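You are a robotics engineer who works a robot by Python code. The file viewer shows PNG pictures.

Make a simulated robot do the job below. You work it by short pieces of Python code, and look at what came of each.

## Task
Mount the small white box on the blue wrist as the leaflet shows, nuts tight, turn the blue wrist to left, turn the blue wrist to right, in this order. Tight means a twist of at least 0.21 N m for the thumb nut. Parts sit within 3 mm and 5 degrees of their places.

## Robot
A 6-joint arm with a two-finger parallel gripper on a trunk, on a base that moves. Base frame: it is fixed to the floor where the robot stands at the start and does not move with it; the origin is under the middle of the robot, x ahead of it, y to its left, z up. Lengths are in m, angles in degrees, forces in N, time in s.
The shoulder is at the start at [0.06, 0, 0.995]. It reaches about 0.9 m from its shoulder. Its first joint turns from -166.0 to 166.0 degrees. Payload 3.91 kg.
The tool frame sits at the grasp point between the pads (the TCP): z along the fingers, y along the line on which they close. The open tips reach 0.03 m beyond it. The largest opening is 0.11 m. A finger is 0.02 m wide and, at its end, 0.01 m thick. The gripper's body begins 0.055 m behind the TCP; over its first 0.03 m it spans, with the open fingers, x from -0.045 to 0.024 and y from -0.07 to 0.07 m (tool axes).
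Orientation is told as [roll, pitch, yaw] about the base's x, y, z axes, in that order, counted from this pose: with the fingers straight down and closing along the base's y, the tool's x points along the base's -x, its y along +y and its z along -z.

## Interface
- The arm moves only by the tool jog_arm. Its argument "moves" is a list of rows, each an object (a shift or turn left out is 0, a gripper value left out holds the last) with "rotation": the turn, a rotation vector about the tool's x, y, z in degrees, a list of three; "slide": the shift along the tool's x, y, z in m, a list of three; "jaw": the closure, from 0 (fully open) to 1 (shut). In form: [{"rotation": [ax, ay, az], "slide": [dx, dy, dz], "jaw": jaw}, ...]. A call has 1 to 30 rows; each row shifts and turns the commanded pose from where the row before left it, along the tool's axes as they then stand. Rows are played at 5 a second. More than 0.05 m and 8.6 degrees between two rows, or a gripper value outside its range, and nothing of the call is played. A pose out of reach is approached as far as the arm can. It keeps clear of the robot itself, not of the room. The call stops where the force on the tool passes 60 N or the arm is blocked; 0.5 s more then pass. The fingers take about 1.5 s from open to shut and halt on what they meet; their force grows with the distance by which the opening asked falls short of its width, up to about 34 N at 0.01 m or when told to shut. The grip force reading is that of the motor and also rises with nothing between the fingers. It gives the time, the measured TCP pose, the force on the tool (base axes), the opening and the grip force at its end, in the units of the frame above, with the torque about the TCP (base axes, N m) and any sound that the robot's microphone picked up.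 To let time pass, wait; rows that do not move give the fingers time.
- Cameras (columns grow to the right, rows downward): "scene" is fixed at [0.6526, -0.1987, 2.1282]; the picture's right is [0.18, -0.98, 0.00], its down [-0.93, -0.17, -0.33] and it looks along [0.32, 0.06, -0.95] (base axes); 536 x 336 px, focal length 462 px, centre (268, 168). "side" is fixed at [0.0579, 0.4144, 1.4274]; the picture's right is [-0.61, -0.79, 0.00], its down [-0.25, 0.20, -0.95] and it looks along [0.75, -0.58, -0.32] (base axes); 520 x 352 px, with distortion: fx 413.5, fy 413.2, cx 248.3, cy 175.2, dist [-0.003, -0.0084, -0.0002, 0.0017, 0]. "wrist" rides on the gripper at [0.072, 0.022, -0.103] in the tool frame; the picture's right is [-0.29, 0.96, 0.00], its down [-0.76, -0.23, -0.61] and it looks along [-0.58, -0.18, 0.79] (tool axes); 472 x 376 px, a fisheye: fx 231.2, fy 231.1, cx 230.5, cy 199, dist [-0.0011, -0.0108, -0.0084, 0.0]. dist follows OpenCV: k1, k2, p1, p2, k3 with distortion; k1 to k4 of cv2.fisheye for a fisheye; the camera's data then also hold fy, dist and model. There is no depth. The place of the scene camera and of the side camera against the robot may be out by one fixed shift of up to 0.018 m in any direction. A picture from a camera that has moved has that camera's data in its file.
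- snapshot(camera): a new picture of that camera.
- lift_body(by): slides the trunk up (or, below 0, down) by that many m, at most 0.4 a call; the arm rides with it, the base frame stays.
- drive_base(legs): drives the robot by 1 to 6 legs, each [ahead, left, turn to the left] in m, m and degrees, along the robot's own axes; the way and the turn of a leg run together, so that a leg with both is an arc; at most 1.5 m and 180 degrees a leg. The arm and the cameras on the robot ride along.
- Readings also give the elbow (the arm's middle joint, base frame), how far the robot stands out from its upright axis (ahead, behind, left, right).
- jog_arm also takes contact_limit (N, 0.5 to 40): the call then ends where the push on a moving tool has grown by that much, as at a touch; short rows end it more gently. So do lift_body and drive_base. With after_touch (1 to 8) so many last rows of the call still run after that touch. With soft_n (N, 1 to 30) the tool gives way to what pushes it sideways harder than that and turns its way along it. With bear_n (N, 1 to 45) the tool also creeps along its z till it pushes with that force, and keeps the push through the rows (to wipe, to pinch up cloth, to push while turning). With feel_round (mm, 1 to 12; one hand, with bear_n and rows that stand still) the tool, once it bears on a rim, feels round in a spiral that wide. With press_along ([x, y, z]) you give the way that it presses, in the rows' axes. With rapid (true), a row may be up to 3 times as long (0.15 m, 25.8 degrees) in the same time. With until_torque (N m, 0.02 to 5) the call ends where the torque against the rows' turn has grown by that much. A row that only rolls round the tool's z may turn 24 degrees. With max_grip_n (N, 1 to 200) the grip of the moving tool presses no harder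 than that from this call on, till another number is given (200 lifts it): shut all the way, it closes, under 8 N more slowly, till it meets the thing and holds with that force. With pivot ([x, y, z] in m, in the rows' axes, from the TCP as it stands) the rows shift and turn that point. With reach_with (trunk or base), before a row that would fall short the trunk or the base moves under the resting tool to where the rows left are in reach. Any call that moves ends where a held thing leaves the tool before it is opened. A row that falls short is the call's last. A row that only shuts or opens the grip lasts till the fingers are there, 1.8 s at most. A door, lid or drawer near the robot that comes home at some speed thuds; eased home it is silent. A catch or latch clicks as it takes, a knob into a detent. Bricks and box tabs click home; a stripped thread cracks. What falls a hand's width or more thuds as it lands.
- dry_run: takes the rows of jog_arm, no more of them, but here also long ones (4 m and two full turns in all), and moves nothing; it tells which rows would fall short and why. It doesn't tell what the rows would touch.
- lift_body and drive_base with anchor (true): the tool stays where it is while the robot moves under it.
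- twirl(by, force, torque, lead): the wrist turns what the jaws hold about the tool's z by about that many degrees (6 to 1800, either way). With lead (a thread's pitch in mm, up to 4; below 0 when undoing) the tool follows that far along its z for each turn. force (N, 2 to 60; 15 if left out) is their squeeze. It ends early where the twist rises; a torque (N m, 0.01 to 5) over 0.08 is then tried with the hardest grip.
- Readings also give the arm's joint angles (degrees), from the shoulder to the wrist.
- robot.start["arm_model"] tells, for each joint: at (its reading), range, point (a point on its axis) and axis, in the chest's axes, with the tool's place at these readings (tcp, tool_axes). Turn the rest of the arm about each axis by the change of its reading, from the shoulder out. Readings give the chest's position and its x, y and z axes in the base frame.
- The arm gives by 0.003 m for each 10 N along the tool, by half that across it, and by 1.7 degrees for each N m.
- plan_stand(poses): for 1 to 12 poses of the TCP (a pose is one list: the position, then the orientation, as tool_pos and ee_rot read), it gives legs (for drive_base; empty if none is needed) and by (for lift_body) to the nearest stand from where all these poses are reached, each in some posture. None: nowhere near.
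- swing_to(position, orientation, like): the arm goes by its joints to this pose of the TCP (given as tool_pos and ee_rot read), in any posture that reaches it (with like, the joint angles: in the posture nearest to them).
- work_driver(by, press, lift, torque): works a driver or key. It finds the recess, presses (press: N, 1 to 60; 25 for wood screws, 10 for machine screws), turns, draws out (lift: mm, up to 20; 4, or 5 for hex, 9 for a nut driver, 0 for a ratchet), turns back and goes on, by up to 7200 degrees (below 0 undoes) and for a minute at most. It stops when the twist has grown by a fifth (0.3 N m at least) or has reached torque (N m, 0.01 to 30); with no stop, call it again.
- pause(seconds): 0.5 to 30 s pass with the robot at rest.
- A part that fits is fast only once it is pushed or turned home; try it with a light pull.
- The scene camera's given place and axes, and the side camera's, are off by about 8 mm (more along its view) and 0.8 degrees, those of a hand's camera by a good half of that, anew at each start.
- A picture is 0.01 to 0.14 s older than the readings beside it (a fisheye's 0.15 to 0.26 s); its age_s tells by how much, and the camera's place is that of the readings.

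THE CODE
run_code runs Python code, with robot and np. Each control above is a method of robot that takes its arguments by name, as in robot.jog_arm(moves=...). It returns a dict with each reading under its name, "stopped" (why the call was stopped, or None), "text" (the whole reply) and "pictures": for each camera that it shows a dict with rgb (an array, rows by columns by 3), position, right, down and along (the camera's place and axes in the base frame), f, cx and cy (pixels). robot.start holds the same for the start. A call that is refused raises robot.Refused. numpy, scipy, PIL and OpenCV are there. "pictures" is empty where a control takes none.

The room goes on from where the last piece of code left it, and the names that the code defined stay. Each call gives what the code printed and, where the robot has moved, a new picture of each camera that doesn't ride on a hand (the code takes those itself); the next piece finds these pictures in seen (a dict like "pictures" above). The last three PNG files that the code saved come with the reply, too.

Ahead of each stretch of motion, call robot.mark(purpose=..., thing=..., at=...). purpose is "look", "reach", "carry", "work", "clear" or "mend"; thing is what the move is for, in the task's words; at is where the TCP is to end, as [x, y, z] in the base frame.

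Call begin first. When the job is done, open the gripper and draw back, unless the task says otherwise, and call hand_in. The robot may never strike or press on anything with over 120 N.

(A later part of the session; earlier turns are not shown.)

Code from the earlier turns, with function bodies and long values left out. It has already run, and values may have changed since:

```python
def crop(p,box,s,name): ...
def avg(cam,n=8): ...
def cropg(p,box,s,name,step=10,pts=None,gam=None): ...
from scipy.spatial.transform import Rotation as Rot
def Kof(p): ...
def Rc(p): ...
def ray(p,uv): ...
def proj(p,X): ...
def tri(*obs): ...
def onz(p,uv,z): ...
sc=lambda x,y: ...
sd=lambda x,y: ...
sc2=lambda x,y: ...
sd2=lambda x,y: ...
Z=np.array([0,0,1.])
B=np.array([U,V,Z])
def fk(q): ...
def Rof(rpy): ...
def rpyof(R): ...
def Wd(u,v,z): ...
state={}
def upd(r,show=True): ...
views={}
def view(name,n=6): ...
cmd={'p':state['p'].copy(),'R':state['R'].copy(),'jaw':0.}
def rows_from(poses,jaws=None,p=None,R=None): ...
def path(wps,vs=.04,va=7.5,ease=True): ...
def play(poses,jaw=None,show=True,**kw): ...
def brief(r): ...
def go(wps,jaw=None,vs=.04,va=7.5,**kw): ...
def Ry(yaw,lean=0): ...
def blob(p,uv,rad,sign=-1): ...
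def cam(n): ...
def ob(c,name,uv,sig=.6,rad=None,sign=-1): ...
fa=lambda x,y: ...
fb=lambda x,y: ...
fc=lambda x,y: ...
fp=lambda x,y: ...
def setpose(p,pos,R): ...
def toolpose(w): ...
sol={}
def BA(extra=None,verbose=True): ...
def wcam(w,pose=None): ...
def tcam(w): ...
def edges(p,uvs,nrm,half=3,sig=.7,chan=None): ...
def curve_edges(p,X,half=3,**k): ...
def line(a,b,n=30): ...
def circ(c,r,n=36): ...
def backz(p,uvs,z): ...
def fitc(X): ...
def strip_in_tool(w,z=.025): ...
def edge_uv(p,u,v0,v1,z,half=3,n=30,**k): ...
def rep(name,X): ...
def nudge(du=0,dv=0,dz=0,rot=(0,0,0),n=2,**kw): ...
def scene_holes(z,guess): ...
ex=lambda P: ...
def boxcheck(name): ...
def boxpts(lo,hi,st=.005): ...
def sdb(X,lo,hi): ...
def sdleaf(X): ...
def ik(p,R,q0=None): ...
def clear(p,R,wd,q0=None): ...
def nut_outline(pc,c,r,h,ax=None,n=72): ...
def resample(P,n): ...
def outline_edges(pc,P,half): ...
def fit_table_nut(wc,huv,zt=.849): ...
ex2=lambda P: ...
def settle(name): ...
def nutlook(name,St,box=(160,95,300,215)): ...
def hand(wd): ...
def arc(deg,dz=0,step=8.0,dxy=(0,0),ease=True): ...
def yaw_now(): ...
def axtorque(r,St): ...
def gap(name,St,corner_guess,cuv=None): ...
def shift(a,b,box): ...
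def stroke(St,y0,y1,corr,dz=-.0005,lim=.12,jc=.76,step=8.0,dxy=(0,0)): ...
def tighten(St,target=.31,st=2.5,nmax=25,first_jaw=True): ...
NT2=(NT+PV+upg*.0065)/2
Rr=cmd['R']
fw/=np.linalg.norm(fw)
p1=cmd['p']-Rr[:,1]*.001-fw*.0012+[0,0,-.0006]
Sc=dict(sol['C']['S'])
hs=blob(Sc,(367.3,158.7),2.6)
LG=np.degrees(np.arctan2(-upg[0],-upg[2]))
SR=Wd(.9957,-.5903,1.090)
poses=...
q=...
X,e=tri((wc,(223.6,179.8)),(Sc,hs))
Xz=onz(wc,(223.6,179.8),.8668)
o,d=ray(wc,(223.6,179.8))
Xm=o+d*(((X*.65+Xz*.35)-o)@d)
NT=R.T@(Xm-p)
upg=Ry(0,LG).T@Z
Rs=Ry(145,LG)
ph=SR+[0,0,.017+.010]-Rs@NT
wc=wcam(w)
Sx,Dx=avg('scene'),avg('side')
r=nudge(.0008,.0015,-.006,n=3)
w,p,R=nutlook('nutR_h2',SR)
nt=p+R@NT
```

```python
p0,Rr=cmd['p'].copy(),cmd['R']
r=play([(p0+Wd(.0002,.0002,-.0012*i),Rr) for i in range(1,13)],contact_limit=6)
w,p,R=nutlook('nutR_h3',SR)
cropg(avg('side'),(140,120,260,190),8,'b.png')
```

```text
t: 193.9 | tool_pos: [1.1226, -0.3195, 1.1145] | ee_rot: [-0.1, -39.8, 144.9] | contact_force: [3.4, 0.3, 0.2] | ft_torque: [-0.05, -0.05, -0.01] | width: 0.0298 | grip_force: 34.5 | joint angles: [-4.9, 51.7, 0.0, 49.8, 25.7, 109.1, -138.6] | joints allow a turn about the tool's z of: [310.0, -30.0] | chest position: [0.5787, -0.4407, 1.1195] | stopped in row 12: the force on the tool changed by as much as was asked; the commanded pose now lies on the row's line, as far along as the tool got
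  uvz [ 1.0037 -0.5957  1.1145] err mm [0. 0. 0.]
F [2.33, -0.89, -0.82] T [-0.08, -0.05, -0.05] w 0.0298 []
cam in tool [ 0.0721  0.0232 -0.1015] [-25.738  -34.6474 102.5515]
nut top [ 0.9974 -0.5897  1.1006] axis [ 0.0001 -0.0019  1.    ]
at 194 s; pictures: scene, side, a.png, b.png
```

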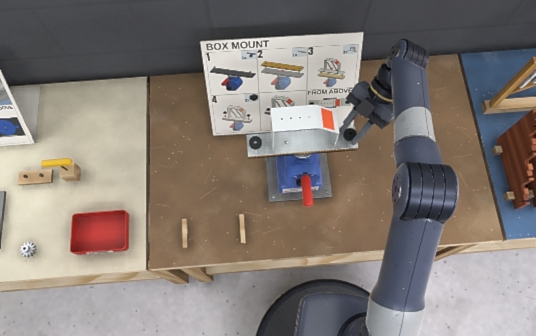

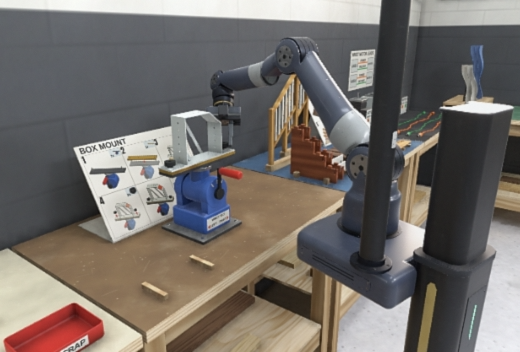

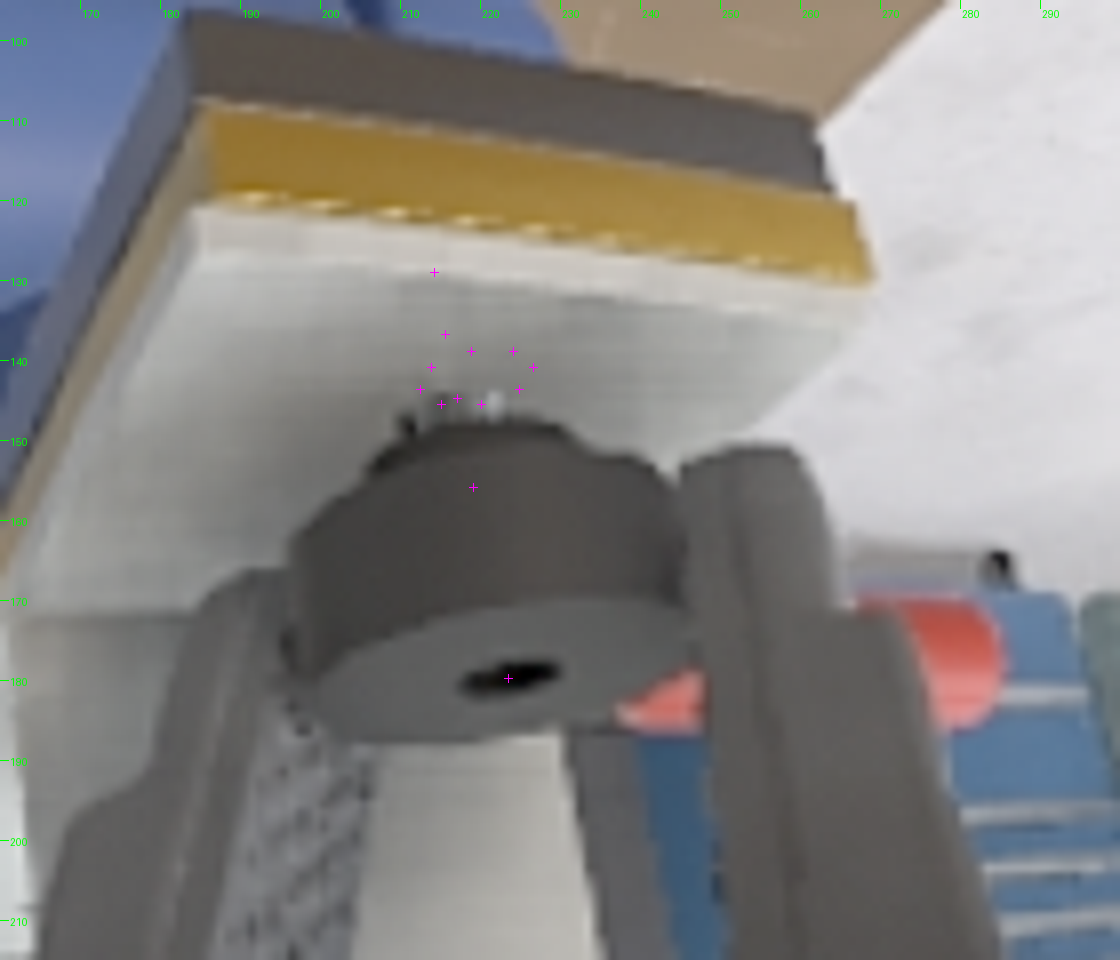

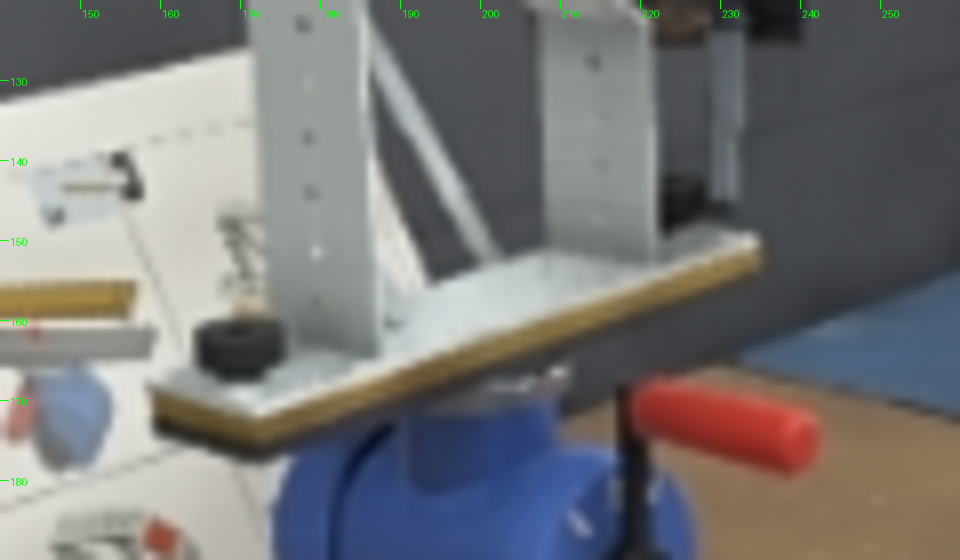

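```python
fw=np.r_[R[:2,2],0]; fw/=np.linalg.norm(fw); PV=NT-upg*.0065+R.T@fw*.0008; PV[1]=0; print(PV)
robot.mark(purpose='work',thing='thumb nut',at=[float(x) for x in cmd['p']-[0,0,.006]])
p0,Rr=cmd['p'].copy(),cmd['R']
r=play([(p0+[.0003,-.0001,-.0008*i],Rr) for i in range(1,4)])
assert np.linalg.norm(r['contact_force'])<10
r=play(arc(43-yaw_now(),dz=-.0005),until_torque=.2); print(B@(state['p']+state['R']@PV))
wR1=settle('nutR_t1')
cropg(wR1,(160,95,300,215),8,'a.png',step=10,gam=.6)
SR=Wd(.9962,-.590,1.09)
if not r['stopped'] and np.linalg.norm(r['contact_force'])<10:
    for i in range(2):
        ok=stroke(SR,148,43,np.array([0,0,.0008 if i==0 else .0004]),dz=-.001,jc=.775)
        if not ok: break
    w=settle('nutR_t2'); cropg(w,(160,95,300,215),8,'b.png',step=10,gam=.6)
```

```text
[0.0059 0.     0.0209]
t: 195.1 | tool_pos: [1.1225, -0.3195, 1.1145] | ee_rot: [-0.1, -39.7, 144.8] | contact_force: [6.1, -0.5, 3.9] | ft_torque: [-0.11, -0.02, -0.06] | width: 0.0298 | grip_force: 33.7 | joint angles: [-4.9, 51.5, 0.0, 50.1, 25.7, 108.9, -138.6] | joints allow a turn about the tool's z of: [310.0, -30.0] | chest position: [0.5811, -0.4418, 1.1199]
  uvz [ 1.0036 -0.5956  1.1145] err mm [-0.4  0.1  2.4]
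t: 198.3 | tool_pos: [1.1091, -0.3204, 1.1139] | ee_rot: [-0.8, -40.1, 43.2] | contact_force: [8.8, 0.1, 0.6] | ft_torque: [0.02, -0.28, -0.03] | width: 0.0288 | grip_force: 33.3 | joint angles: [-5.4, 20.8, 0.0, 100.6, 45.4, 33.1, -71.2] | joints allow a turn about the tool's z of: [240.0, -100.0] | chest position: [0.5807, -0.4417, 1.1198]
  uvz [ 0.9905 -0.5931  1.1139] err mm [-0.1  0.1  2.3]
[ 0.9985 -0.5891  1.0941]
F [7.75, 0.32, 0.51] T [0.02, -0.26, -0.02] w 0.0288 []
cam in tool [ 0.0723  0.0209 -0.1019] [-25.8964 -34.7487 102.5291]
t 207.9 grip [-0.4, -0.9, -0.2] 0.0307 20.9 [0.997, -0.5884, 1.0926] tz0 0.042 end [3.0, 0.6, 1.2] [0.01, -0.2, -0.03] tz -0.018 [ 0.9988 -0.5895  1.0905] [-0.2, -40.2, 43.2] None []
t 215.7 grip [-1.1, -0.8, 1.9] 0.0305 19.7 [0.9974, -0.5894, 1.092] tz0 0.019 end [3.1, 0.7, 0.9] [0.0, -0.14, 0.01] tz 0.019 [ 0.9975 -0.5884  1.0911] [-0.2, -40.3, 43.0] None []
F [3.56, 1.51, 1.09] T [-0.03, -0.15, 0.01] w 0.0303 []
cam in tool [ 0.0716  0.021  -0.1037] [-25.5388 -34.7354 102.5085]
at 216 s; pictures: scene, side, a.png, b.png
```

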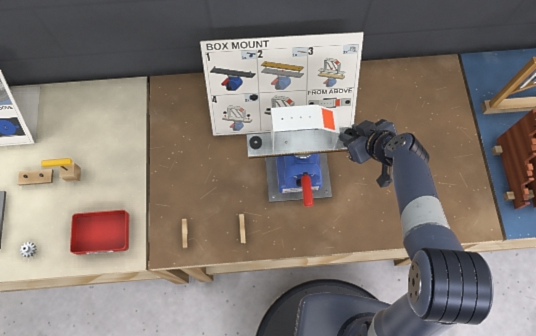

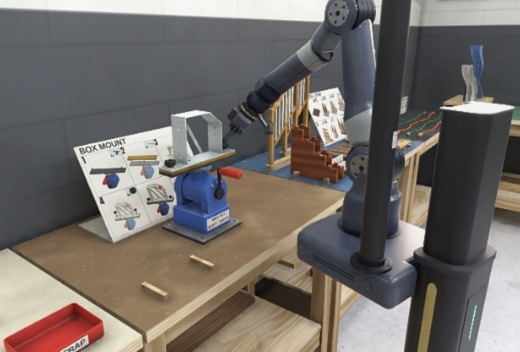

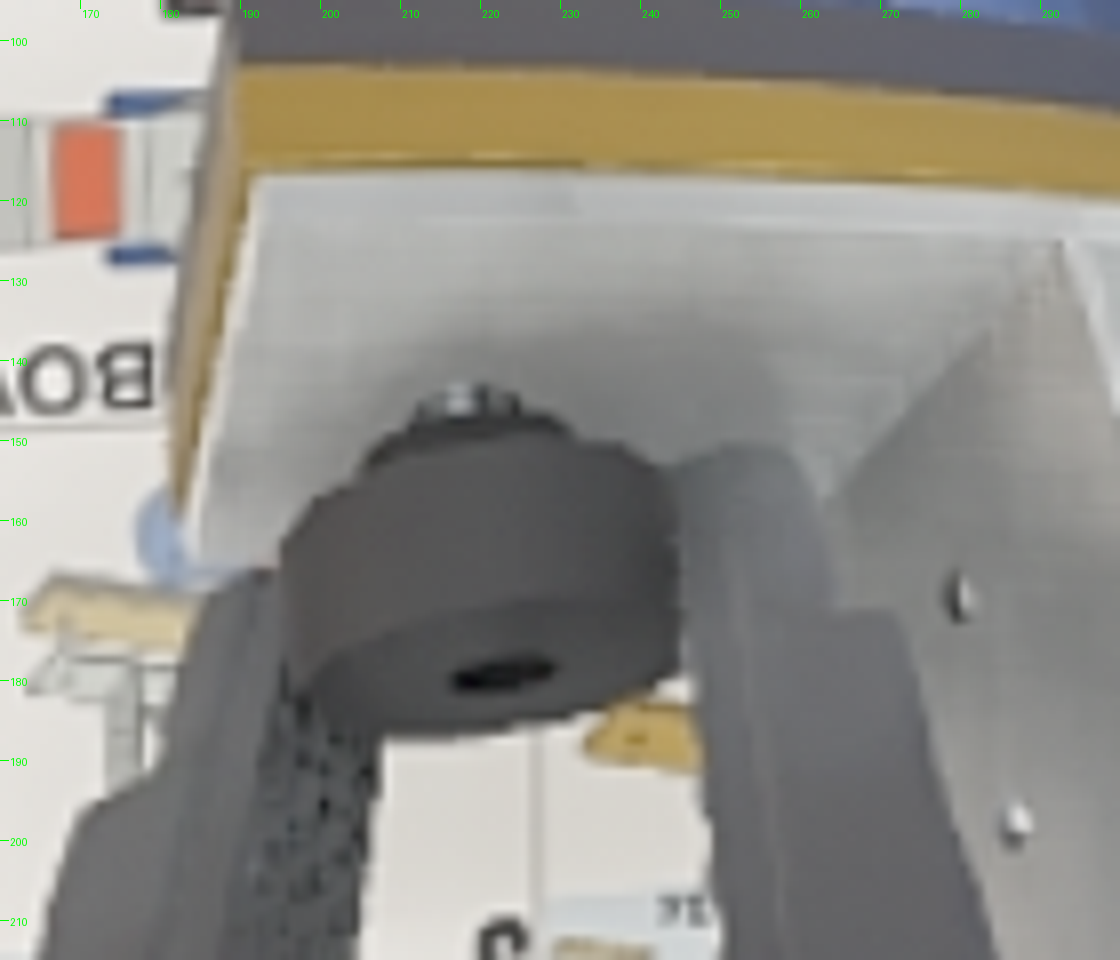

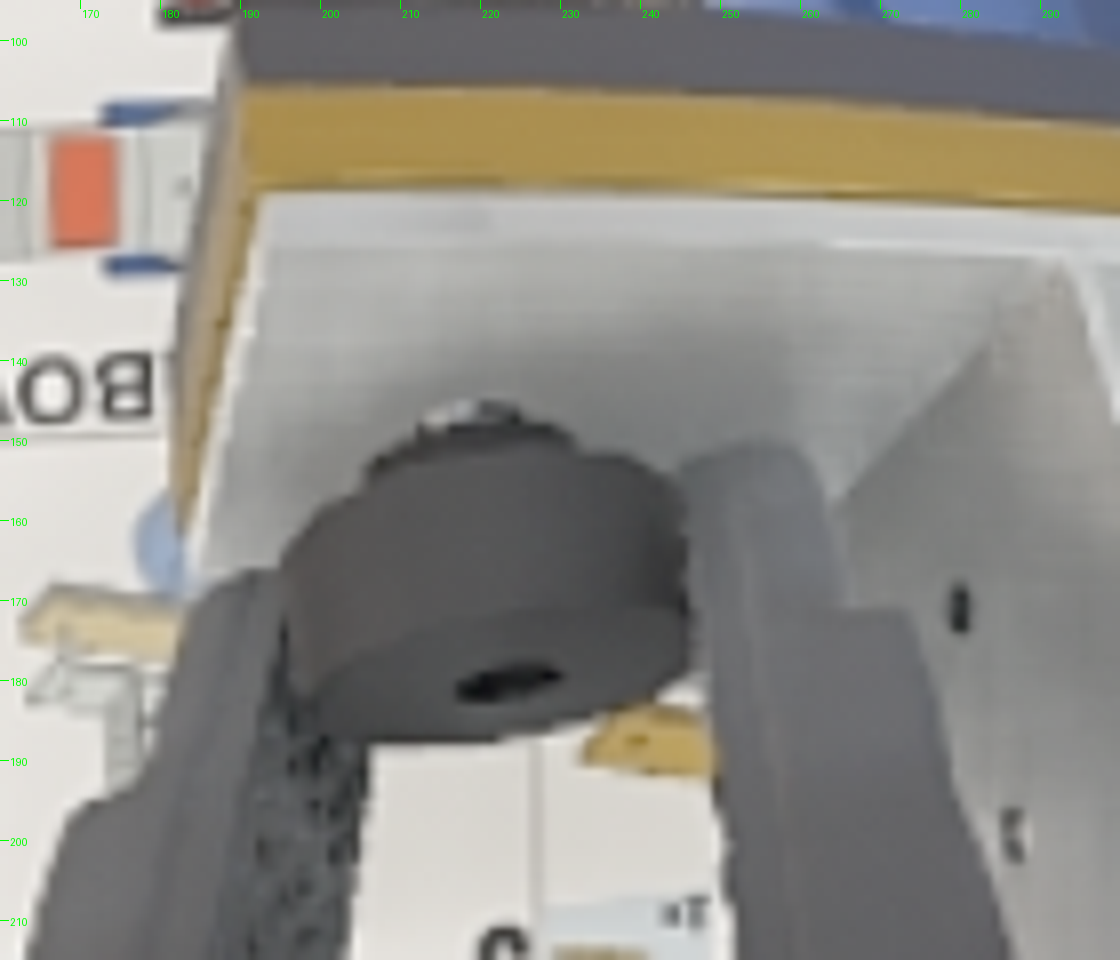

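```python
SR=Wd(.9970,-.5895,1.09); zt=1.0924; corr=np.array([-.0004,-.0002,.0008])
for i in range(14):
    ok=stroke(SR,148,43,corr,jc=.77,dxy=(.0005,.0002),lim=.13)
    err=np.r_[SR[:2],zt]-state['gp']; corr=np.clip(.45*err,-.001,.001)+[-.0003,-.0001,0]; zt-=.00036
    if not ok: break
w=settle('nutR_t3'); cropg(w,(160,95,300,215),8,'a.png',step=10,gam=.6)
cropg(avg('side'),(140,120,260,190),8,'b.png')
```

```text
t 224.4 grip [2.0, 1.2, 2.3] 0.0294 13.6 [0.9964, -0.5884, 1.0917] tz0 -0.054 end [8.9, 3.0, 1.4] [0.03, -0.12, -0.1] tz -0.077 [ 0.9992 -0.5883  1.0914] [-0.7, -40.1, 43.6] None []
t 232.9 grip [2.0, 2.5, 0.0] 0.031 19.6 [0.996, -0.589, 1.0926] tz0 0.035 end [5.0, 2.8, 0.9] [0.11, -0.02, 0.02] tz 0.039 [ 0.9979 -0.5907  1.0916] [-0.7, -40.1, 43.4] None []
t 240.8 grip [0.1, 0.2, 0.0] 0.0311 17.4 [0.9979, -0.5909, 1.0907] tz0 -0.028 end [-0.9, 3.8, 2.3] [0.05, 0.01, 0.04] tz 0.009 [ 0.9967 -0.5901  1.0898] [0.1, -39.9, 43.0] None []
t 248.7 grip [1.3, 0.3, 0.6] 0.029 14.3 [0.9961, -0.5899, 1.0902] tz0 -0.021 end [1.1, 2.3, 3.9] [0.02, 0.02, 0.02] tz 0.014 [ 0.9968 -0.5911  1.0914] [-0.1, -40.0, 43.0] None []
t 256.9 grip [-1.9, -2.7, 0.1] 0.0309 19.4 [0.997, -0.5914, 1.0889] tz0 -0.024 end [-3.8, 0.6, 1.4] [-0.02, 0.12, 0.01] tz -0.024 [ 0.9963 -0.5911  1.0894] [0.0, -39.9, 43.2] None []
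t 264.9 grip [-0.8, -2.1, -0.7] 0.0309 17.4 [0.9975, -0.5904, 1.0903] tz0 -0.021 end [-5.9, -0.9, 0.0] [-0.04, 0.0, 0.07] tz 0.038 [ 0.9961 -0.5898  1.0899] [0.2, -39.7, 42.7] None []
t 273.3 grip [-3.4, -4.0, -0.5] 0.0291 14.5 [0.9966, -0.5902, 1.0889] tz0 -0.017 end [-5.7, -2.3, 0.4] [-0.08, 0.2, 0.03] tz 0.015 [ 0.9973 -0.5888  1.0893] [0.1, -39.7, 42.9] None []
t 281.6 grip [-3.7, -4.0, -0.9] 0.0307 19.4 [0.9976, -0.5906, 1.089] tz0 -0.024 end [-4.7, -4.6, 1.9] [0.05, 0.25, 0.04] tz 0.040 [ 0.9968 -0.5898  1.0895] [-0.2, -39.5, 43.4] None []
t 290.2 grip [-3.4, -4.9, -0.5] 0.031 17.7 [0.9966, -0.5896, 1.0891] tz0 -0.051 end [-4.7, -3.9, 1.5] [-0.06, 0.21, 0.06] tz 0.066 [ 0.9958 -0.5884  1.0886] [-0.1, -39.8, 43.4] None []
t 298.6 grip [-3.5, -5.2, 0.1] 0.0296 16.3 [0.9979, -0.5891, 1.0898] tz0 -0.007 end [-4.3, -4.9, 0.2] [-0.01, 0.11, 0.01] tz 0.013 [ 0.9982 -0.589   1.0884] [-0.1, -39.6, 43.5] None []
t 307.8 grip [-3.4, -4.3, -0.2] 0.0305 18.6 [0.9983, -0.5901, 1.0883] tz0 -0.066 end [-6.3, 0.0, 0.2] [-0.06, -0.06, 0.01] tz -0.010 [ 0.9992 -0.5872  1.0885] [-0.6, -39.7, 43.5] None []
t 313.9 grip [-4.2, -3.7, 0.5] 0.0309 19.9 [0.9971, -0.5902, 1.0876] tz0 -0.041 end [-1.2, -2.4, 0.1] [0.07, -0.03, 0.03] tz 0.004 [ 0.9972 -0.5904  1.0877] [0.5, -40.0, 146.0] stopped in row 2: the torque grew by the amount asked; the commanded pose is now the measured one []
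F [-1.76, -2.3, -0.16] T [-0.01, 0.01, 0.03] w 0.0309 []
cam in tool [ 0.0714  0.0207 -0.1029] [-25.8882 -34.7726 102.535 ]
at 314 s; pictures: scene, side, a.png, b.png
```

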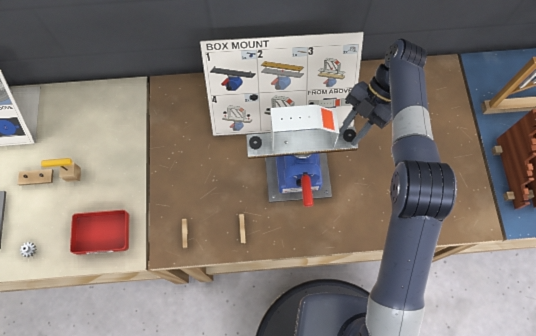

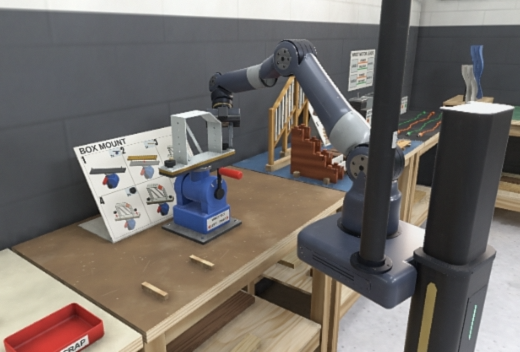

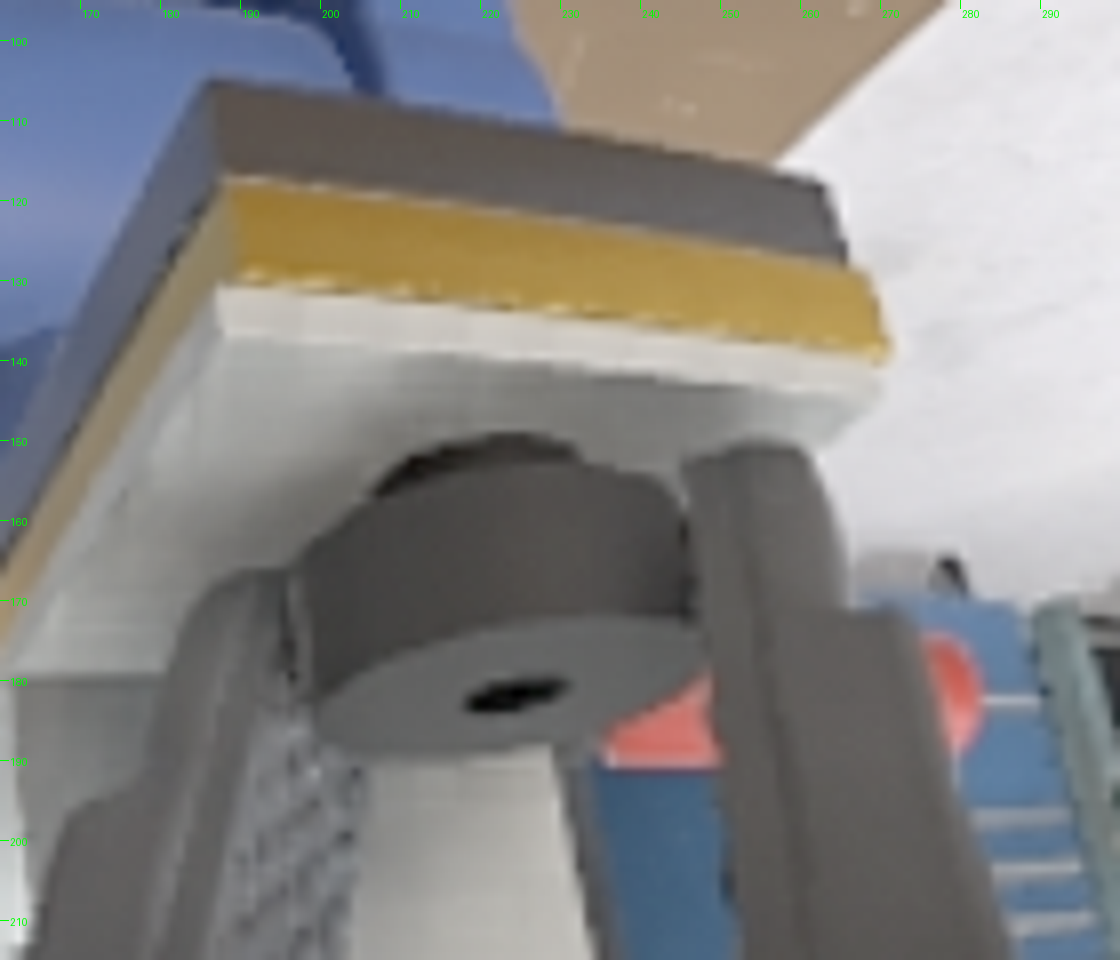

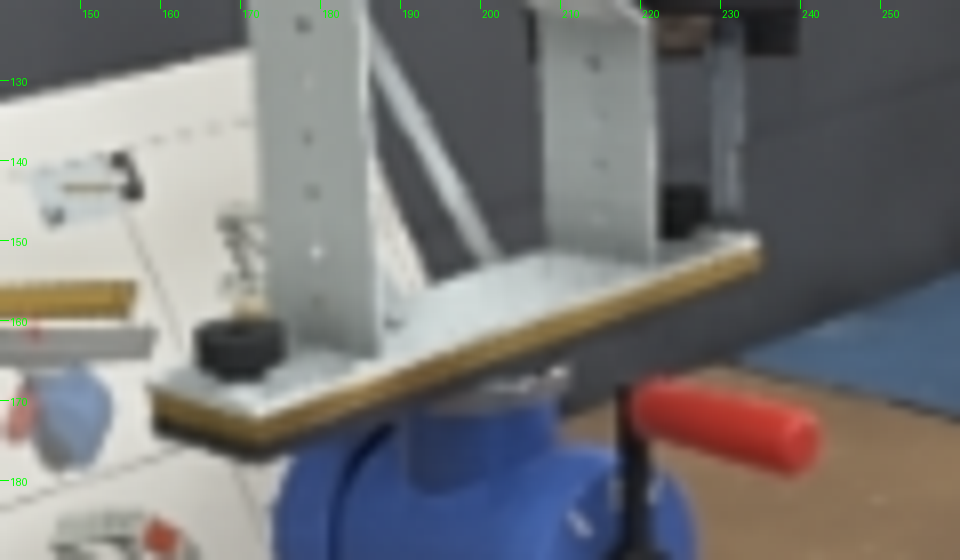

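```python
tighten(SR,target=.30,nmax=10,st=1.5)
r=upd(robot.pause(seconds=.8),False); brief(r); print(axtorque(r,SR))
```

```text
315.1 [0.5, -40.0, 144.6] [0.7, -0.9, 0.0] [0.0, -0.08, 0.17] tz 0.166 0.0304 33.1 None []
315.4 [0.4, -40.1, 143.5] [-0.4, -1.3, 0.0] [-0.04, -0.04, 0.17] tz 0.156 0.0304 33.3 None []
316.0 [0.4, -40.0, 141.5] [1.3, 0.8, 2.3] [0.06, -0.07, 0.1] tz 0.115 0.0304 33.2 None []
316.4 [0.4, -40.0, 140.3] [4.1, 0.1, 2.5] [-0.03, -0.02, 0.15] tz 0.176 0.0304 33.1 None []
316.9 [0.2, -39.9, 138.8] [2.6, 0.5, 2.7] [-0.01, -0.03, 0.18] tz 0.200 0.0304 33.3 None []
317.3 [0.2, -40.1, 137.5] [4.1, 0.6, -0.2] [0.02, -0.05, 0.15] tz 0.180 0.0304 33.0 None []
317.8 [0.3, -40.0, 135.9] [0.3, 0.6, -0.3] [0.07, -0.04, 0.23] tz 0.235 0.0306 32.4 None []
318.2 [0.3, -40.1, 134.6] [-1.2, -1.1, -0.3] [0.02, -0.01, 0.22] tz 0.206 0.0305 33.2 None []
318.6 [0.3, -40.2, 132.9] [-1.7, -1.6, -0.3] [0.01, -0.02, 0.21] tz 0.186 0.0302 31.6 None []
319.1 [0.4, -40.3, 131.0] [-1.7, -2.8, 0.2] [0.04, -0.01, 0.14] tz 0.109 0.03 31.2 None []
t: 319.9 | tool_pos: [1.1209, -0.323, 1.1067] | ee_rot: [0.5, -40.3, 130.9] | contact_force: [-2.2, -2.9, -0.5] | mean force: [-2.55, -1.83, -0.14] | ft_torque: [0.03, 0.0, 0.1] | width: 0.03 | grip_force: 31.0 | joint angles: [-2.5, 48.7, 0.0, 56.6, 30.6, 101.3, -130.2] | chest position: [0.5801, -0.4406, 1.1195]
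  uvz [ 1.0012 -0.5986  1.1067] err mm [ 0.  -0.3 -0.8]
0.06857355836436549
at 320 s; pictures: scene, side
```

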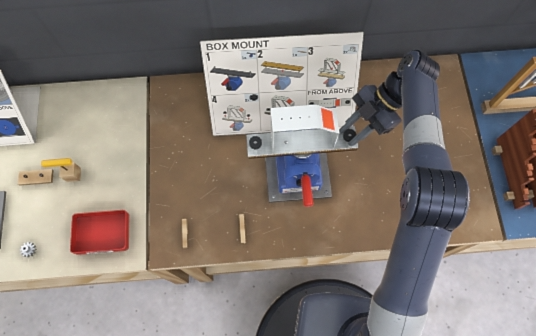

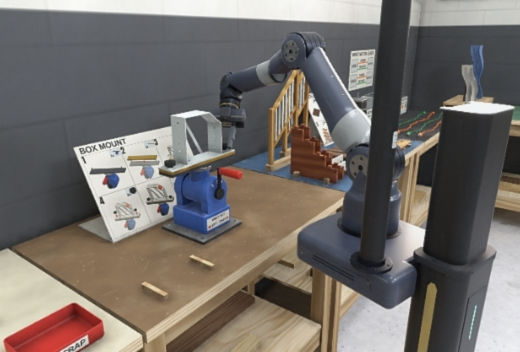

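```python
wa=view('nutR_t4')
tighten(SR,target=.30,nmax=14,st=2,first_jaw=False)
r=upd(robot.pause(seconds=.8),False); brief(r); print(axtorque(r,SR))
wb=view('nutR_t5')
cropg(wa,(180,135,270,200),12,'a.png',step=10,gam=.5); cropg(wb,(180,135,270,200),12,'b.png',step=10,gam=.5)
```

```text
cam in tool [ 0.0702  0.0208 -0.1029] [-25.7869 -34.797  102.5342]
320.4 [0.6, -40.6, 129.1] [-2.2, -3.1, 1.5] [0.02, -0.01, 0.13] tz 0.093 0.0296 30.3 None []
320.8 [0.2, -40.1, 127.0] [-2.7, -3.4, 0.9] [0.02, -0.04, 0.09] tz 0.051 0.029 28.9 None []
321.3 [0.3, -40.2, 125.2] [-1.8, -0.9, 2.8] [0.13, 0.02, 0.09] tz 0.072 0.0291 28.1 None []
321.7 [0.6, -40.4, 123.3] [-3.7, -1.3, -0.1] [0.06, 0.0, 0.31] tz 0.276 0.029 27.5 None []
322.1 [0.6, -40.5, 121.3] [-4.5, -2.2, 0.3] [0.02, -0.01, 0.3] tz 0.256 0.029 28.0 None []
322.5 [0.5, -40.1, 119.3] [-5.0, -1.5, -0.1] [-0.04, -0.1, 0.28] tz 0.235 0.029 27.4 None []
323.0 [0.7, -40.2, 117.5] [-6.3, -3.0, -0.4] [0.01, -0.04, 0.39] tz 0.328 0.0289 27.3 None []
t: 323.8 | tool_pos: [1.1196, -0.3228, 1.1081] | ee_rot: [0.8, -40.2, 116.9] | contact_force: [-6.2, -1.8, 1.0] | mean force: [-6.36, -2.78, -0.05] | ft_torque: [0.17, -0.06, 0.22] | width: 0.0289 | grip_force: 26.9 | joint angles: [-0.7, 44.5, 0.0, 64.2, 34.8, 92.4, -122.2] | chest position: [0.5781, -0.4405, 1.119]
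  uvz [ 1.     -0.5981  1.1081] err mm [0.5 1.1 0.6]
0.1579092454355877
cam in tool [ 0.0711  0.0214 -0.1009] [-25.9313 -34.7134 102.4765]
at 324 s; pictures: scene, side, a.png, b.png
```

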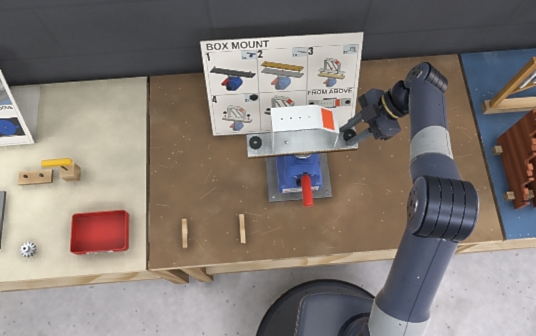

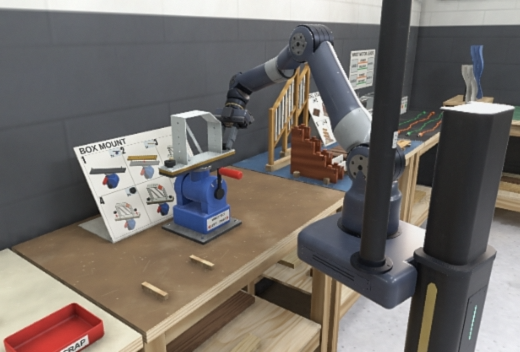

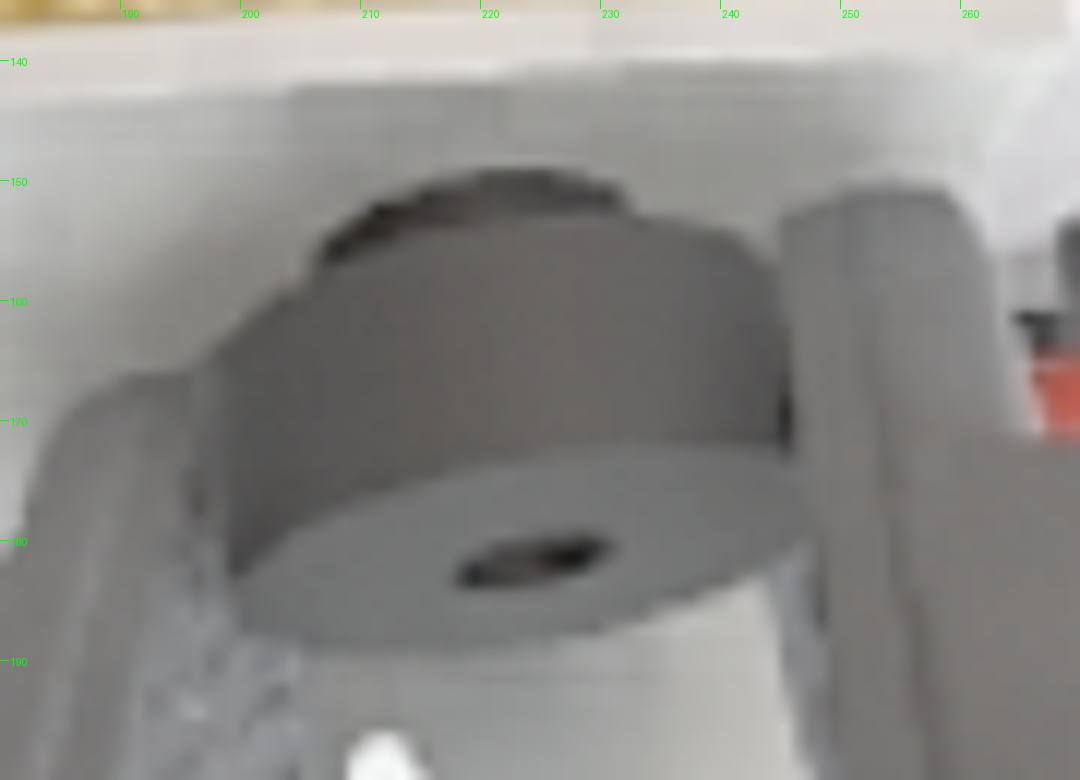

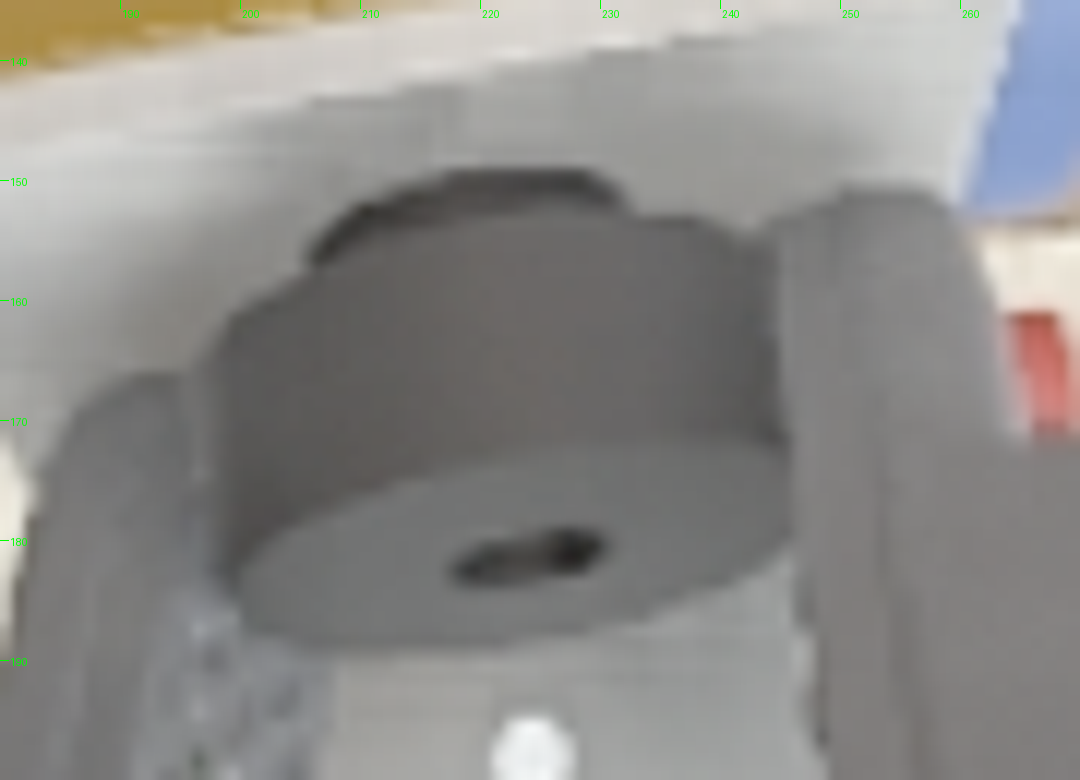

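```python
for i in range(6):
    F=np.array(state['r']['mean force'])
    a=[(cmd['p'],cmd['R'])]*(i==0)+arc(-2.5,step=2.5,ease=False,dxy=np.clip(F[:2]*.00012,-.0008,.0008))
    r=upd(robot.jog_arm(moves=rows_from(a,[1]*len(a))),False); cmd['p'],cmd['R']=a[-1]; t1=axtorque(r,SR); tx=r['text']
    r=upd(robot.pause(seconds=.6),False); tz=axtorque(r,SR)
    print(r['t'],r['ee_rot'],r['mean force'],r['ft_torque'],'tz %.3f then %.3f'%(t1,tz),r['width'],r['grip_force'],r['stopped'])
    if i==0: print(tx)
    if tz>=.28 or t1>.45 or 'crack' in tx+r['text']: break
```

```text
325.2 [0.4, -40.3, 114.5] [-1.96, -0.89, 2.39] [0.22, 0.07, 0.13] tz 0.328 then 0.112 0.0289 28.0 None
t: 324.6
tool_pos: [1.1184, -0.3225, 1.1068]
ee_rot: [0.6, -40.2, 114.7]
contact_force: [-1.0, -1.1, 2.4]
ft_torque: [-0.03, 0.2, 0.34]
width: 0.0289
grip_force: 27.1
joint angles: [-0.4, 43.5, 0.0, 65.8, 35.6, 90.6, -121.1]
elbow: [0.8696, -0.4418, 1.4057]
joints allow a turn about the tool's z of: [290.0, -50.0]
trunk travel left (down, up): [-0.56, 0.03]
robot x, y, heading: [0.5784, -0.4419, -0.2]
stands out: [0.651, 0.296, 0.296, 0.296]
chest position: [0.5786, -0.4404, 1.119]
chest axes: [[1.0, -0.0076, -0.0008], [0.0076, 1.0, -0.0003], [0.0008, 0.0003, 1.0]]
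326.2 [0.5, -40.3, 112.4] [-1.67, -1.14, 2.28] [-0.17, 0.07, 0.31] tz 0.371 then 0.293 0.0289 27.2 None
at 326 s; pictures: scene, side
```

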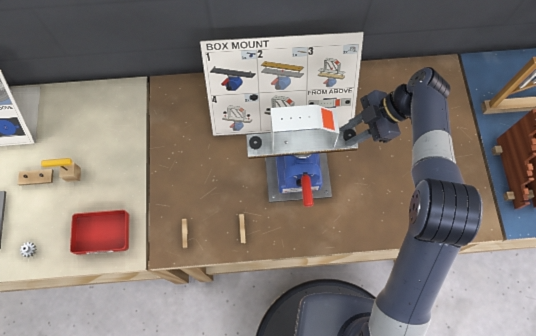

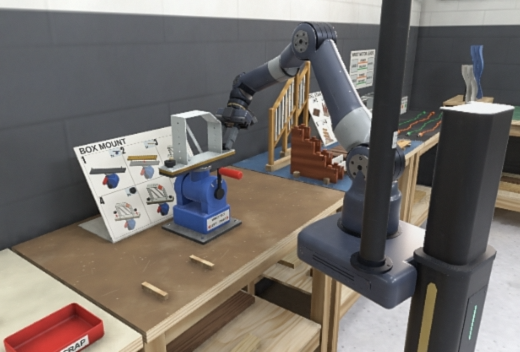

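```python
for i in range(6):
    r=upd(robot.pause(seconds=.5),False); print(r['t'],r['ee_rot'],r['contact_force'],r['mean force'],r['ft_torque'],'%.3f'%axtorque(r,SR),r['width'],r['grip_force'])
```

```text
326.7 [0.6, -40.4, 112.3] [-3.1, -1.6, 3.2] [-2.19, -0.88, 2.18] [-0.11, -0.05, 0.15] 0.130 0.0289 27.2
327.2 [0.6, -40.4, 112.2] [-2.2, -1.0, 2.5] [-2.05, -0.72, 2.01] [-0.17, 0.14, 0.31] 0.292 0.0289 27.4
327.7 [0.6, -40.4, 112.2] [-2.3, -0.7, 3.2] [-1.78, -1.0, 1.24] [-0.18, 0.22, 0.28] 0.263 0.0289 27.3
328.2 [0.5, -40.3, 112.1] [-0.8, 0.0, 2.6] [-2.28, -1.07, 1.45] [-0.12, 0.15, 0.31] 0.289 0.0289 27.4
328.7 [0.6, -40.3, 112.1] [-0.4, -1.5, 2.0] [-2.1, -0.62, 1.72] [-0.11, 0.29, 0.34] 0.322 0.0289 27.4
329.2 [0.6, -40.3, 112.1] [-0.9, 0.4, 0.1] [-1.73, -0.87, 1.36] [0.09, 0.09, 0.15] 0.134 0.0289 27.6
at 329 s; pictures: scene, side
```

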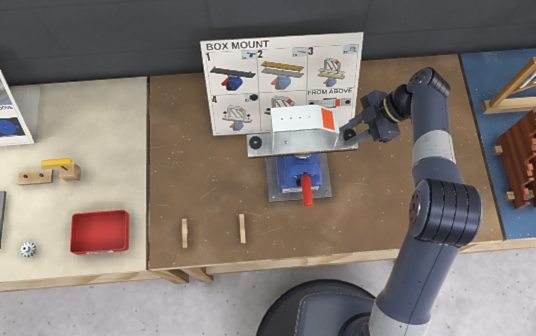

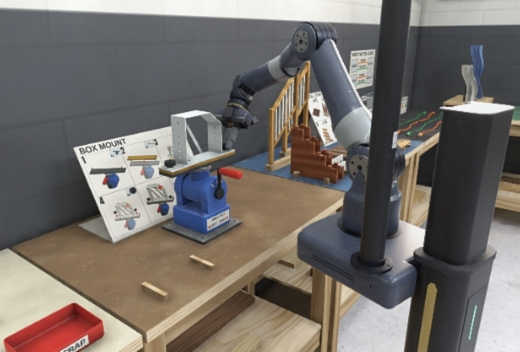

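```python
tighten(SR,target=.47,nmax=7,st=.8,first_jaw=False)
```

```text
329.6 [0.6, -40.4, 111.7] [-1.4, -1.4, 2.5] [0.04, 0.06, 0.3] tz 0.285 0.0289 27.4 None []
329.9 [0.6, -40.2, 111.2] [-1.0, 0.5, 1.4] [0.15, 0.08, 0.45] tz 0.444 0.0289 27.4 None []
330.4 [0.6, -40.2, 109.9] [-2.8, -1.3, -0.8] [0.09, -0.04, 0.46] tz 0.435 0.0289 27.0 None []
330.8 [0.8, -40.2, 109.2] [-1.9, 1.0, 1.6] [0.11, 0.02, 0.48] tz 0.468 0.0289 27.1 None []
331.2 [0.7, -40.3, 108.5] [-1.7, 0.0, 0.2] [0.02, -0.05, 0.47] tz 0.457 0.0289 27.3 None []
331.6 [0.6, -40.3, 107.8] [-1.6, 0.2, 1.1] [-0.01, 0.2, 0.48] tz 0.468 0.0289 27.1 None []
331.9 [0.6, -40.2, 107.3] [-5.7, -1.9, 0.1] [-0.04, -0.11, 0.55] tz 0.500 0.0289 27.5 None []
at 332 s; pictures: scene, side
```

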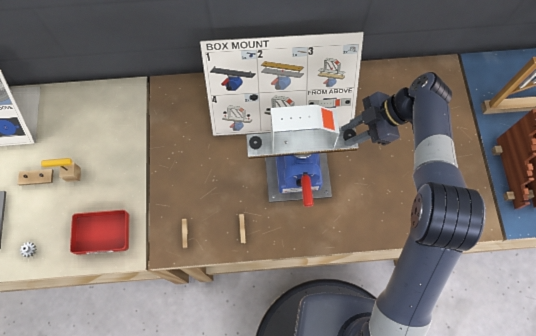

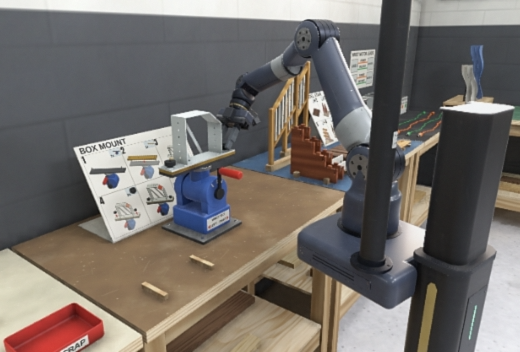

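```python
C=sol['C']; ya=np.radians(14.18); AX=np.array([np.cos(ya),np.sin(ya),0]); LV=np.cross(Z,AX); mid=Wd(.9972,-.4753,1.0)
def onplane(p,uv,x0,n):
    o,d=ray(p,uv); return o+d*((x0-o)@n)/(d@n)
for n,uv in {'hub':(219.3,193.5),'hand end':(240.5,175),'hand root':(220.5,170.8)}.items(): print(n,B@onplane(C['D'],uv,mid,LV))
for n,uv in {'hand end':fb(265,228),'hand root':fb(398,478)}.items(): print('p1',n,B@onplane(C['pass1'],uv,mid,LV))
print('end',B@tri((C['S'],sc(544,712)),(C['D'],sd(724,320)),(C['stand'],fc(722,447)))[0])
tl=tri((C['S'],sc(442,493)),(C['D'],sd(499,403)),(C['pass1'],fb(541,446)))[0]; print('tickL',B@tl)
for a in((952,110),(1006,177)): print('tickR',B@onplane(wcam(views['box_grip']),fa(*a),tl,AX))
print('tickR S',B@onplane(C['S'],sc(580,480),tl,AX))
```

```text
hub [ 0.9219 -0.4745  0.9776]
hand end [ 0.8401 -0.4736  1.052 ]
hand root [ 0.9144 -0.4744  1.0499]
p1 hand end [ 0.8407 -0.4736  1.0494]
p1 hand root [ 0.911  -0.4744  1.05  ]
end [ 0.8414 -0.4728  1.0519]
tickL [ 0.9288 -0.4536  1.0082]
tickR [ 0.9284 -0.4911  1.0026]
tickR [ 0.9283 -0.4996  1.0134]
tickR S [ 0.9284 -0.4972  1.0111]
at 332 s; pictures: none, as the robot has not moved
```

```python
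HUB=Wd(.9219,-.4745,.978); HC=Wd(.872,-.474,1.051)
for ln in(20,30):
    Rh=Ry(14.2,ln); phd=HC-Rh@[0,0,.008]; q=[-10,5,0,110,0,50,0]
    for a in(0,-20,-40,0,20,40):
        M=Rot.from_rotvec(AX*a,degrees=True).as_matrix(); q,e,o=clear(HUB+M@(phd-HUB),M@Rh,.03,q); print(ln,a,q.round(),round(e,3),o['body'],o['arm'])
Rh=Ry(14.2,20); phd=HC-Rh@[0,0,.008]; R=cmd['R']
poses=path([(cmd['p']-R[:,2]*.04,R),(Wd(.92,-.62,1.16),Ry(70,32)),(Wd(.855,-.52,1.14),Ry(28,22)),(phd-Rh[:,2]*.055,Rh)])
q=None
for p_,R_ in poses[1::2]+poses[-1:]:
    q,e,o=clear(p_,R_,.055,q); print(B@p_,q.round(),round(e,3),o)
ext=[(phd,Rh)]+[(HUB+M@(phd-HUB),M@Rh) for M in [Rot.from_rotvec(AX*a,degrees=True).as_matrix() for a in(-20,-40,-20,0,20,40)]]
print(len(poses),robot.dry_run(moves=rows_from(poses+ext))['text'])
```

```text
20 0 [-37.  15.   0. 112. -13.  35.  32.] 0.0 [('handle', 39)] [('box', 121)]
20 -20 [-51.  23.  -0. 105. -36.  52.  55.] 0.0 [('handle', 40)] [('box', 118)]
20 -40 [-60.  35.   0.  97. -45.  70.  62.] 0.0 [('handle', 52)] [('box', 143)]
20 0 [-37.  15.  -0. 112. -13.  35.  32.] 0.0 [('handle', 39)] [('box', 121)]
20 20 [-20.  14.  -0. 117.  35.  31. -19.] 0.0 [('handle', 39)] [('boxS', 123)]
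20 40 [ -4.  22.   0. 119.  67.  46. -56.] 0.0 [('handle', 49)] [('boxR', 143)]
30 0 [-39.  13.   0. 118. -31.  24.  50.] 0.0 [('handle', 35)] [('handle', 131)]
30 -20 [-53.  21.   0. 111. -50.  45.  68.] 0.0 [('handle', 36)] [('handle', 134)]
30 -40 [-62.  33.   0. 103. -56.  65.  71.] 0.0 [('handle', 47)] [('handle', 150)]
30 0 [-39.  13.  -0. 118. -31.  24.  50.] 0.0 [('handle', 35)] [('handle', 131)]
30 20 [-21.  12.   0. 123.  51.  18. -34.] 0.0 [('handle', 35)] [('handle', 131)]
30 40 [ -5.  21.  -0. 125.  86.  40. -72.] 0.0 [('handle', 44)] [('handle', 146)]
[ 0.9974 -0.6257  1.139 ] [   3.   40.   -0.   66.   37.   90. -115.] 0.0 {'fing': [('plate', 35), ('boxR', 46)], 'body': [('boxR', 85)], 'arm': [('boxS', 181)]}
[ 0.9762 -0.6297  1.1524] [   5.   31.    0.   76.   37.   81. -105.] 0.0 {'fing': [('boxR', 47), ('plate', 50)], 'body': [('boxR', 90)], 'arm': [('boxS', 192)]}
[ 0.9392 -0.6244  1.159 ] [  4.  21.  -0.  88.  36.  70. -95.] 0.0 {'fing': [('boxR', 55), ('plate', 57)], 'body': [('boxS', 92)], 'arm': [('boxS', 192)]}
[ 0.9083 -0.6143  1.1596] [  2.  12.   0.  98.  33.  61. -80.] 0.0 {'fing': [('plate', 64), ('boxR', 65)], 'body': [('boxS', 94)], 'arm': [('boxS', 192)]}
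[ 0.8829 -0.5852  1.1552] [ -5.   5.   0. 105.  25.  53. -57.] 0.0 {'fing': [('boxR', 65), ('plate', 73)], 'body': [('boxS', 87)], 'arm': [('boxS', 183)]}
[ 0.8631 -0.5445  1.1468] [-18.   2.  -0. 110.  11.  47. -25.] 0.0 {'fing': [('handle', 51), ('boxR', 73)], 'body': [('boxS', 83)], 'arm': [('boxS', 176)]}
[ 0.8519 -0.5026  1.1309] [-31.   3.  -0. 111.  -4.  45.  10.] 0.0 {'fing': [('handle', 31), ('wrist', 70)], 'body': [('boxS', 90)], 'arm': [('box', 167)]}
[ 0.8505 -0.4738  1.1102] [-38.   7.   0. 110. -11.  45.  30.] 0.0 {'fing': [('handle', 15), ('wrist', 62)], 'body': [('boxS', 93)], 'arm': [('box', 156)]}
[ 0.8505 -0.4738  1.1102] [-38.   7.   0. 110. -11.  45.  30.] 0.0 {'fing': [('handle', 15), ('wrist', 62)], 'body': [('boxS', 93)], 'arm': [('box', 156)]}
16 every row is in reach
at 332 s; pictures: scene, side
```

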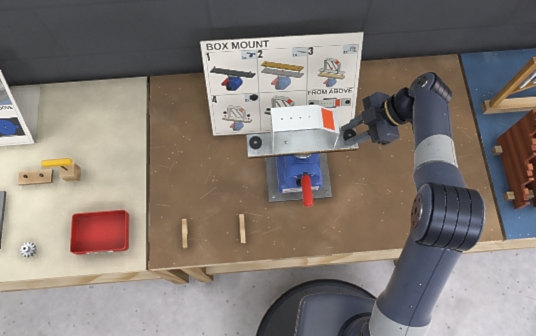

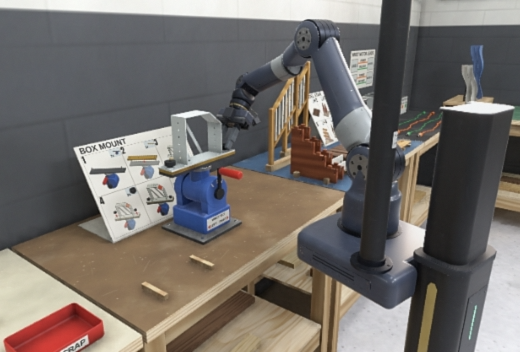

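```python
robot.mark(purpose='clear',thing='thumb nut',at=[float(x) for x in cmd['p']-cmd['R'][:,2]*.04])
r=upd(robot.jog_arm(moves=[{'jaw':.62}]),False); brief(r)
robot.mark(purpose='reach',thing='blue wrist',at=[float(x) for x in phd])
r=upd(robot.jog_arm(moves=rows_from(poses,[.62]*3+[.53]*(len(poses)-3))),False); cmd['p'],cmd['R']=poses[-1]; brief(r)
w=settle('handle_pre'); wc=wcam(w)
cropg(w,(80,20,400,270),3.6,'a.png',step=20,pts=proj(wc,np.array([HUB,HC,HC-AX*.03,HC+AX*.035])))
Sm,Dm=avg('scene'),avg('side')
cropg(Dm,(140,100,280,250),7,'b.png'); cropg(Sm,(230,100,400,210),7,'c.png')
```

```text
t: 333.1 | tool_pos: [1.1174, -0.3234, 1.1075] | ee_rot: [0.7, -40.3, 107.0] | contact_force: [1.1, -0.3, -1.6] | mean force: [-0.41, -0.36, -0.36] | ft_torque: [0.0, 0.0, 0.03] | width: 0.0417 | grip_force: 0.1 | joint angles: [0.5, 41.2, 0.0, 70.0, 37.8, 85.4, -117.1] | joints allow a turn about the tool's z of: [280.0, -50.0] | chest position: [0.5787, -0.4402, 1.119]
  uvz [ 0.9977 -0.5981  1.1075] err mm [0.8 1.6 0. ]
t: 337.5 | tool_pos: [0.9459, -0.2389, 1.1084] | ee_rot: [0.0, -19.9, 13.8] | contact_force: [-0.1, -0.2, -0.5] | ft_torque: [-0.01, 0.01, -0.01] | width: 0.0518 | grip_force: 0.1 | joint angles: [-38.5, 7.8, 0.0, 109.9, -11.5, 44.6, 31.2] | joints allow a turn about the tool's z of: [140.0, -200.0] | chest position: [0.5779, -0.4398, 1.119]
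  uvz [ 0.8535 -0.4726  1.1084] err mm [ 2.6  1.9 -1.8]
F [0.16, -0.24, -0.18] T [0.02, -0.02, -0.01] w 0.0518 []
cam in tool [ 0.0724  0.0229 -0.1032] [-25.7553 -34.6582 102.493 ]
at 338 s; pictures: scene, side, a.png, b.png, c.png
```

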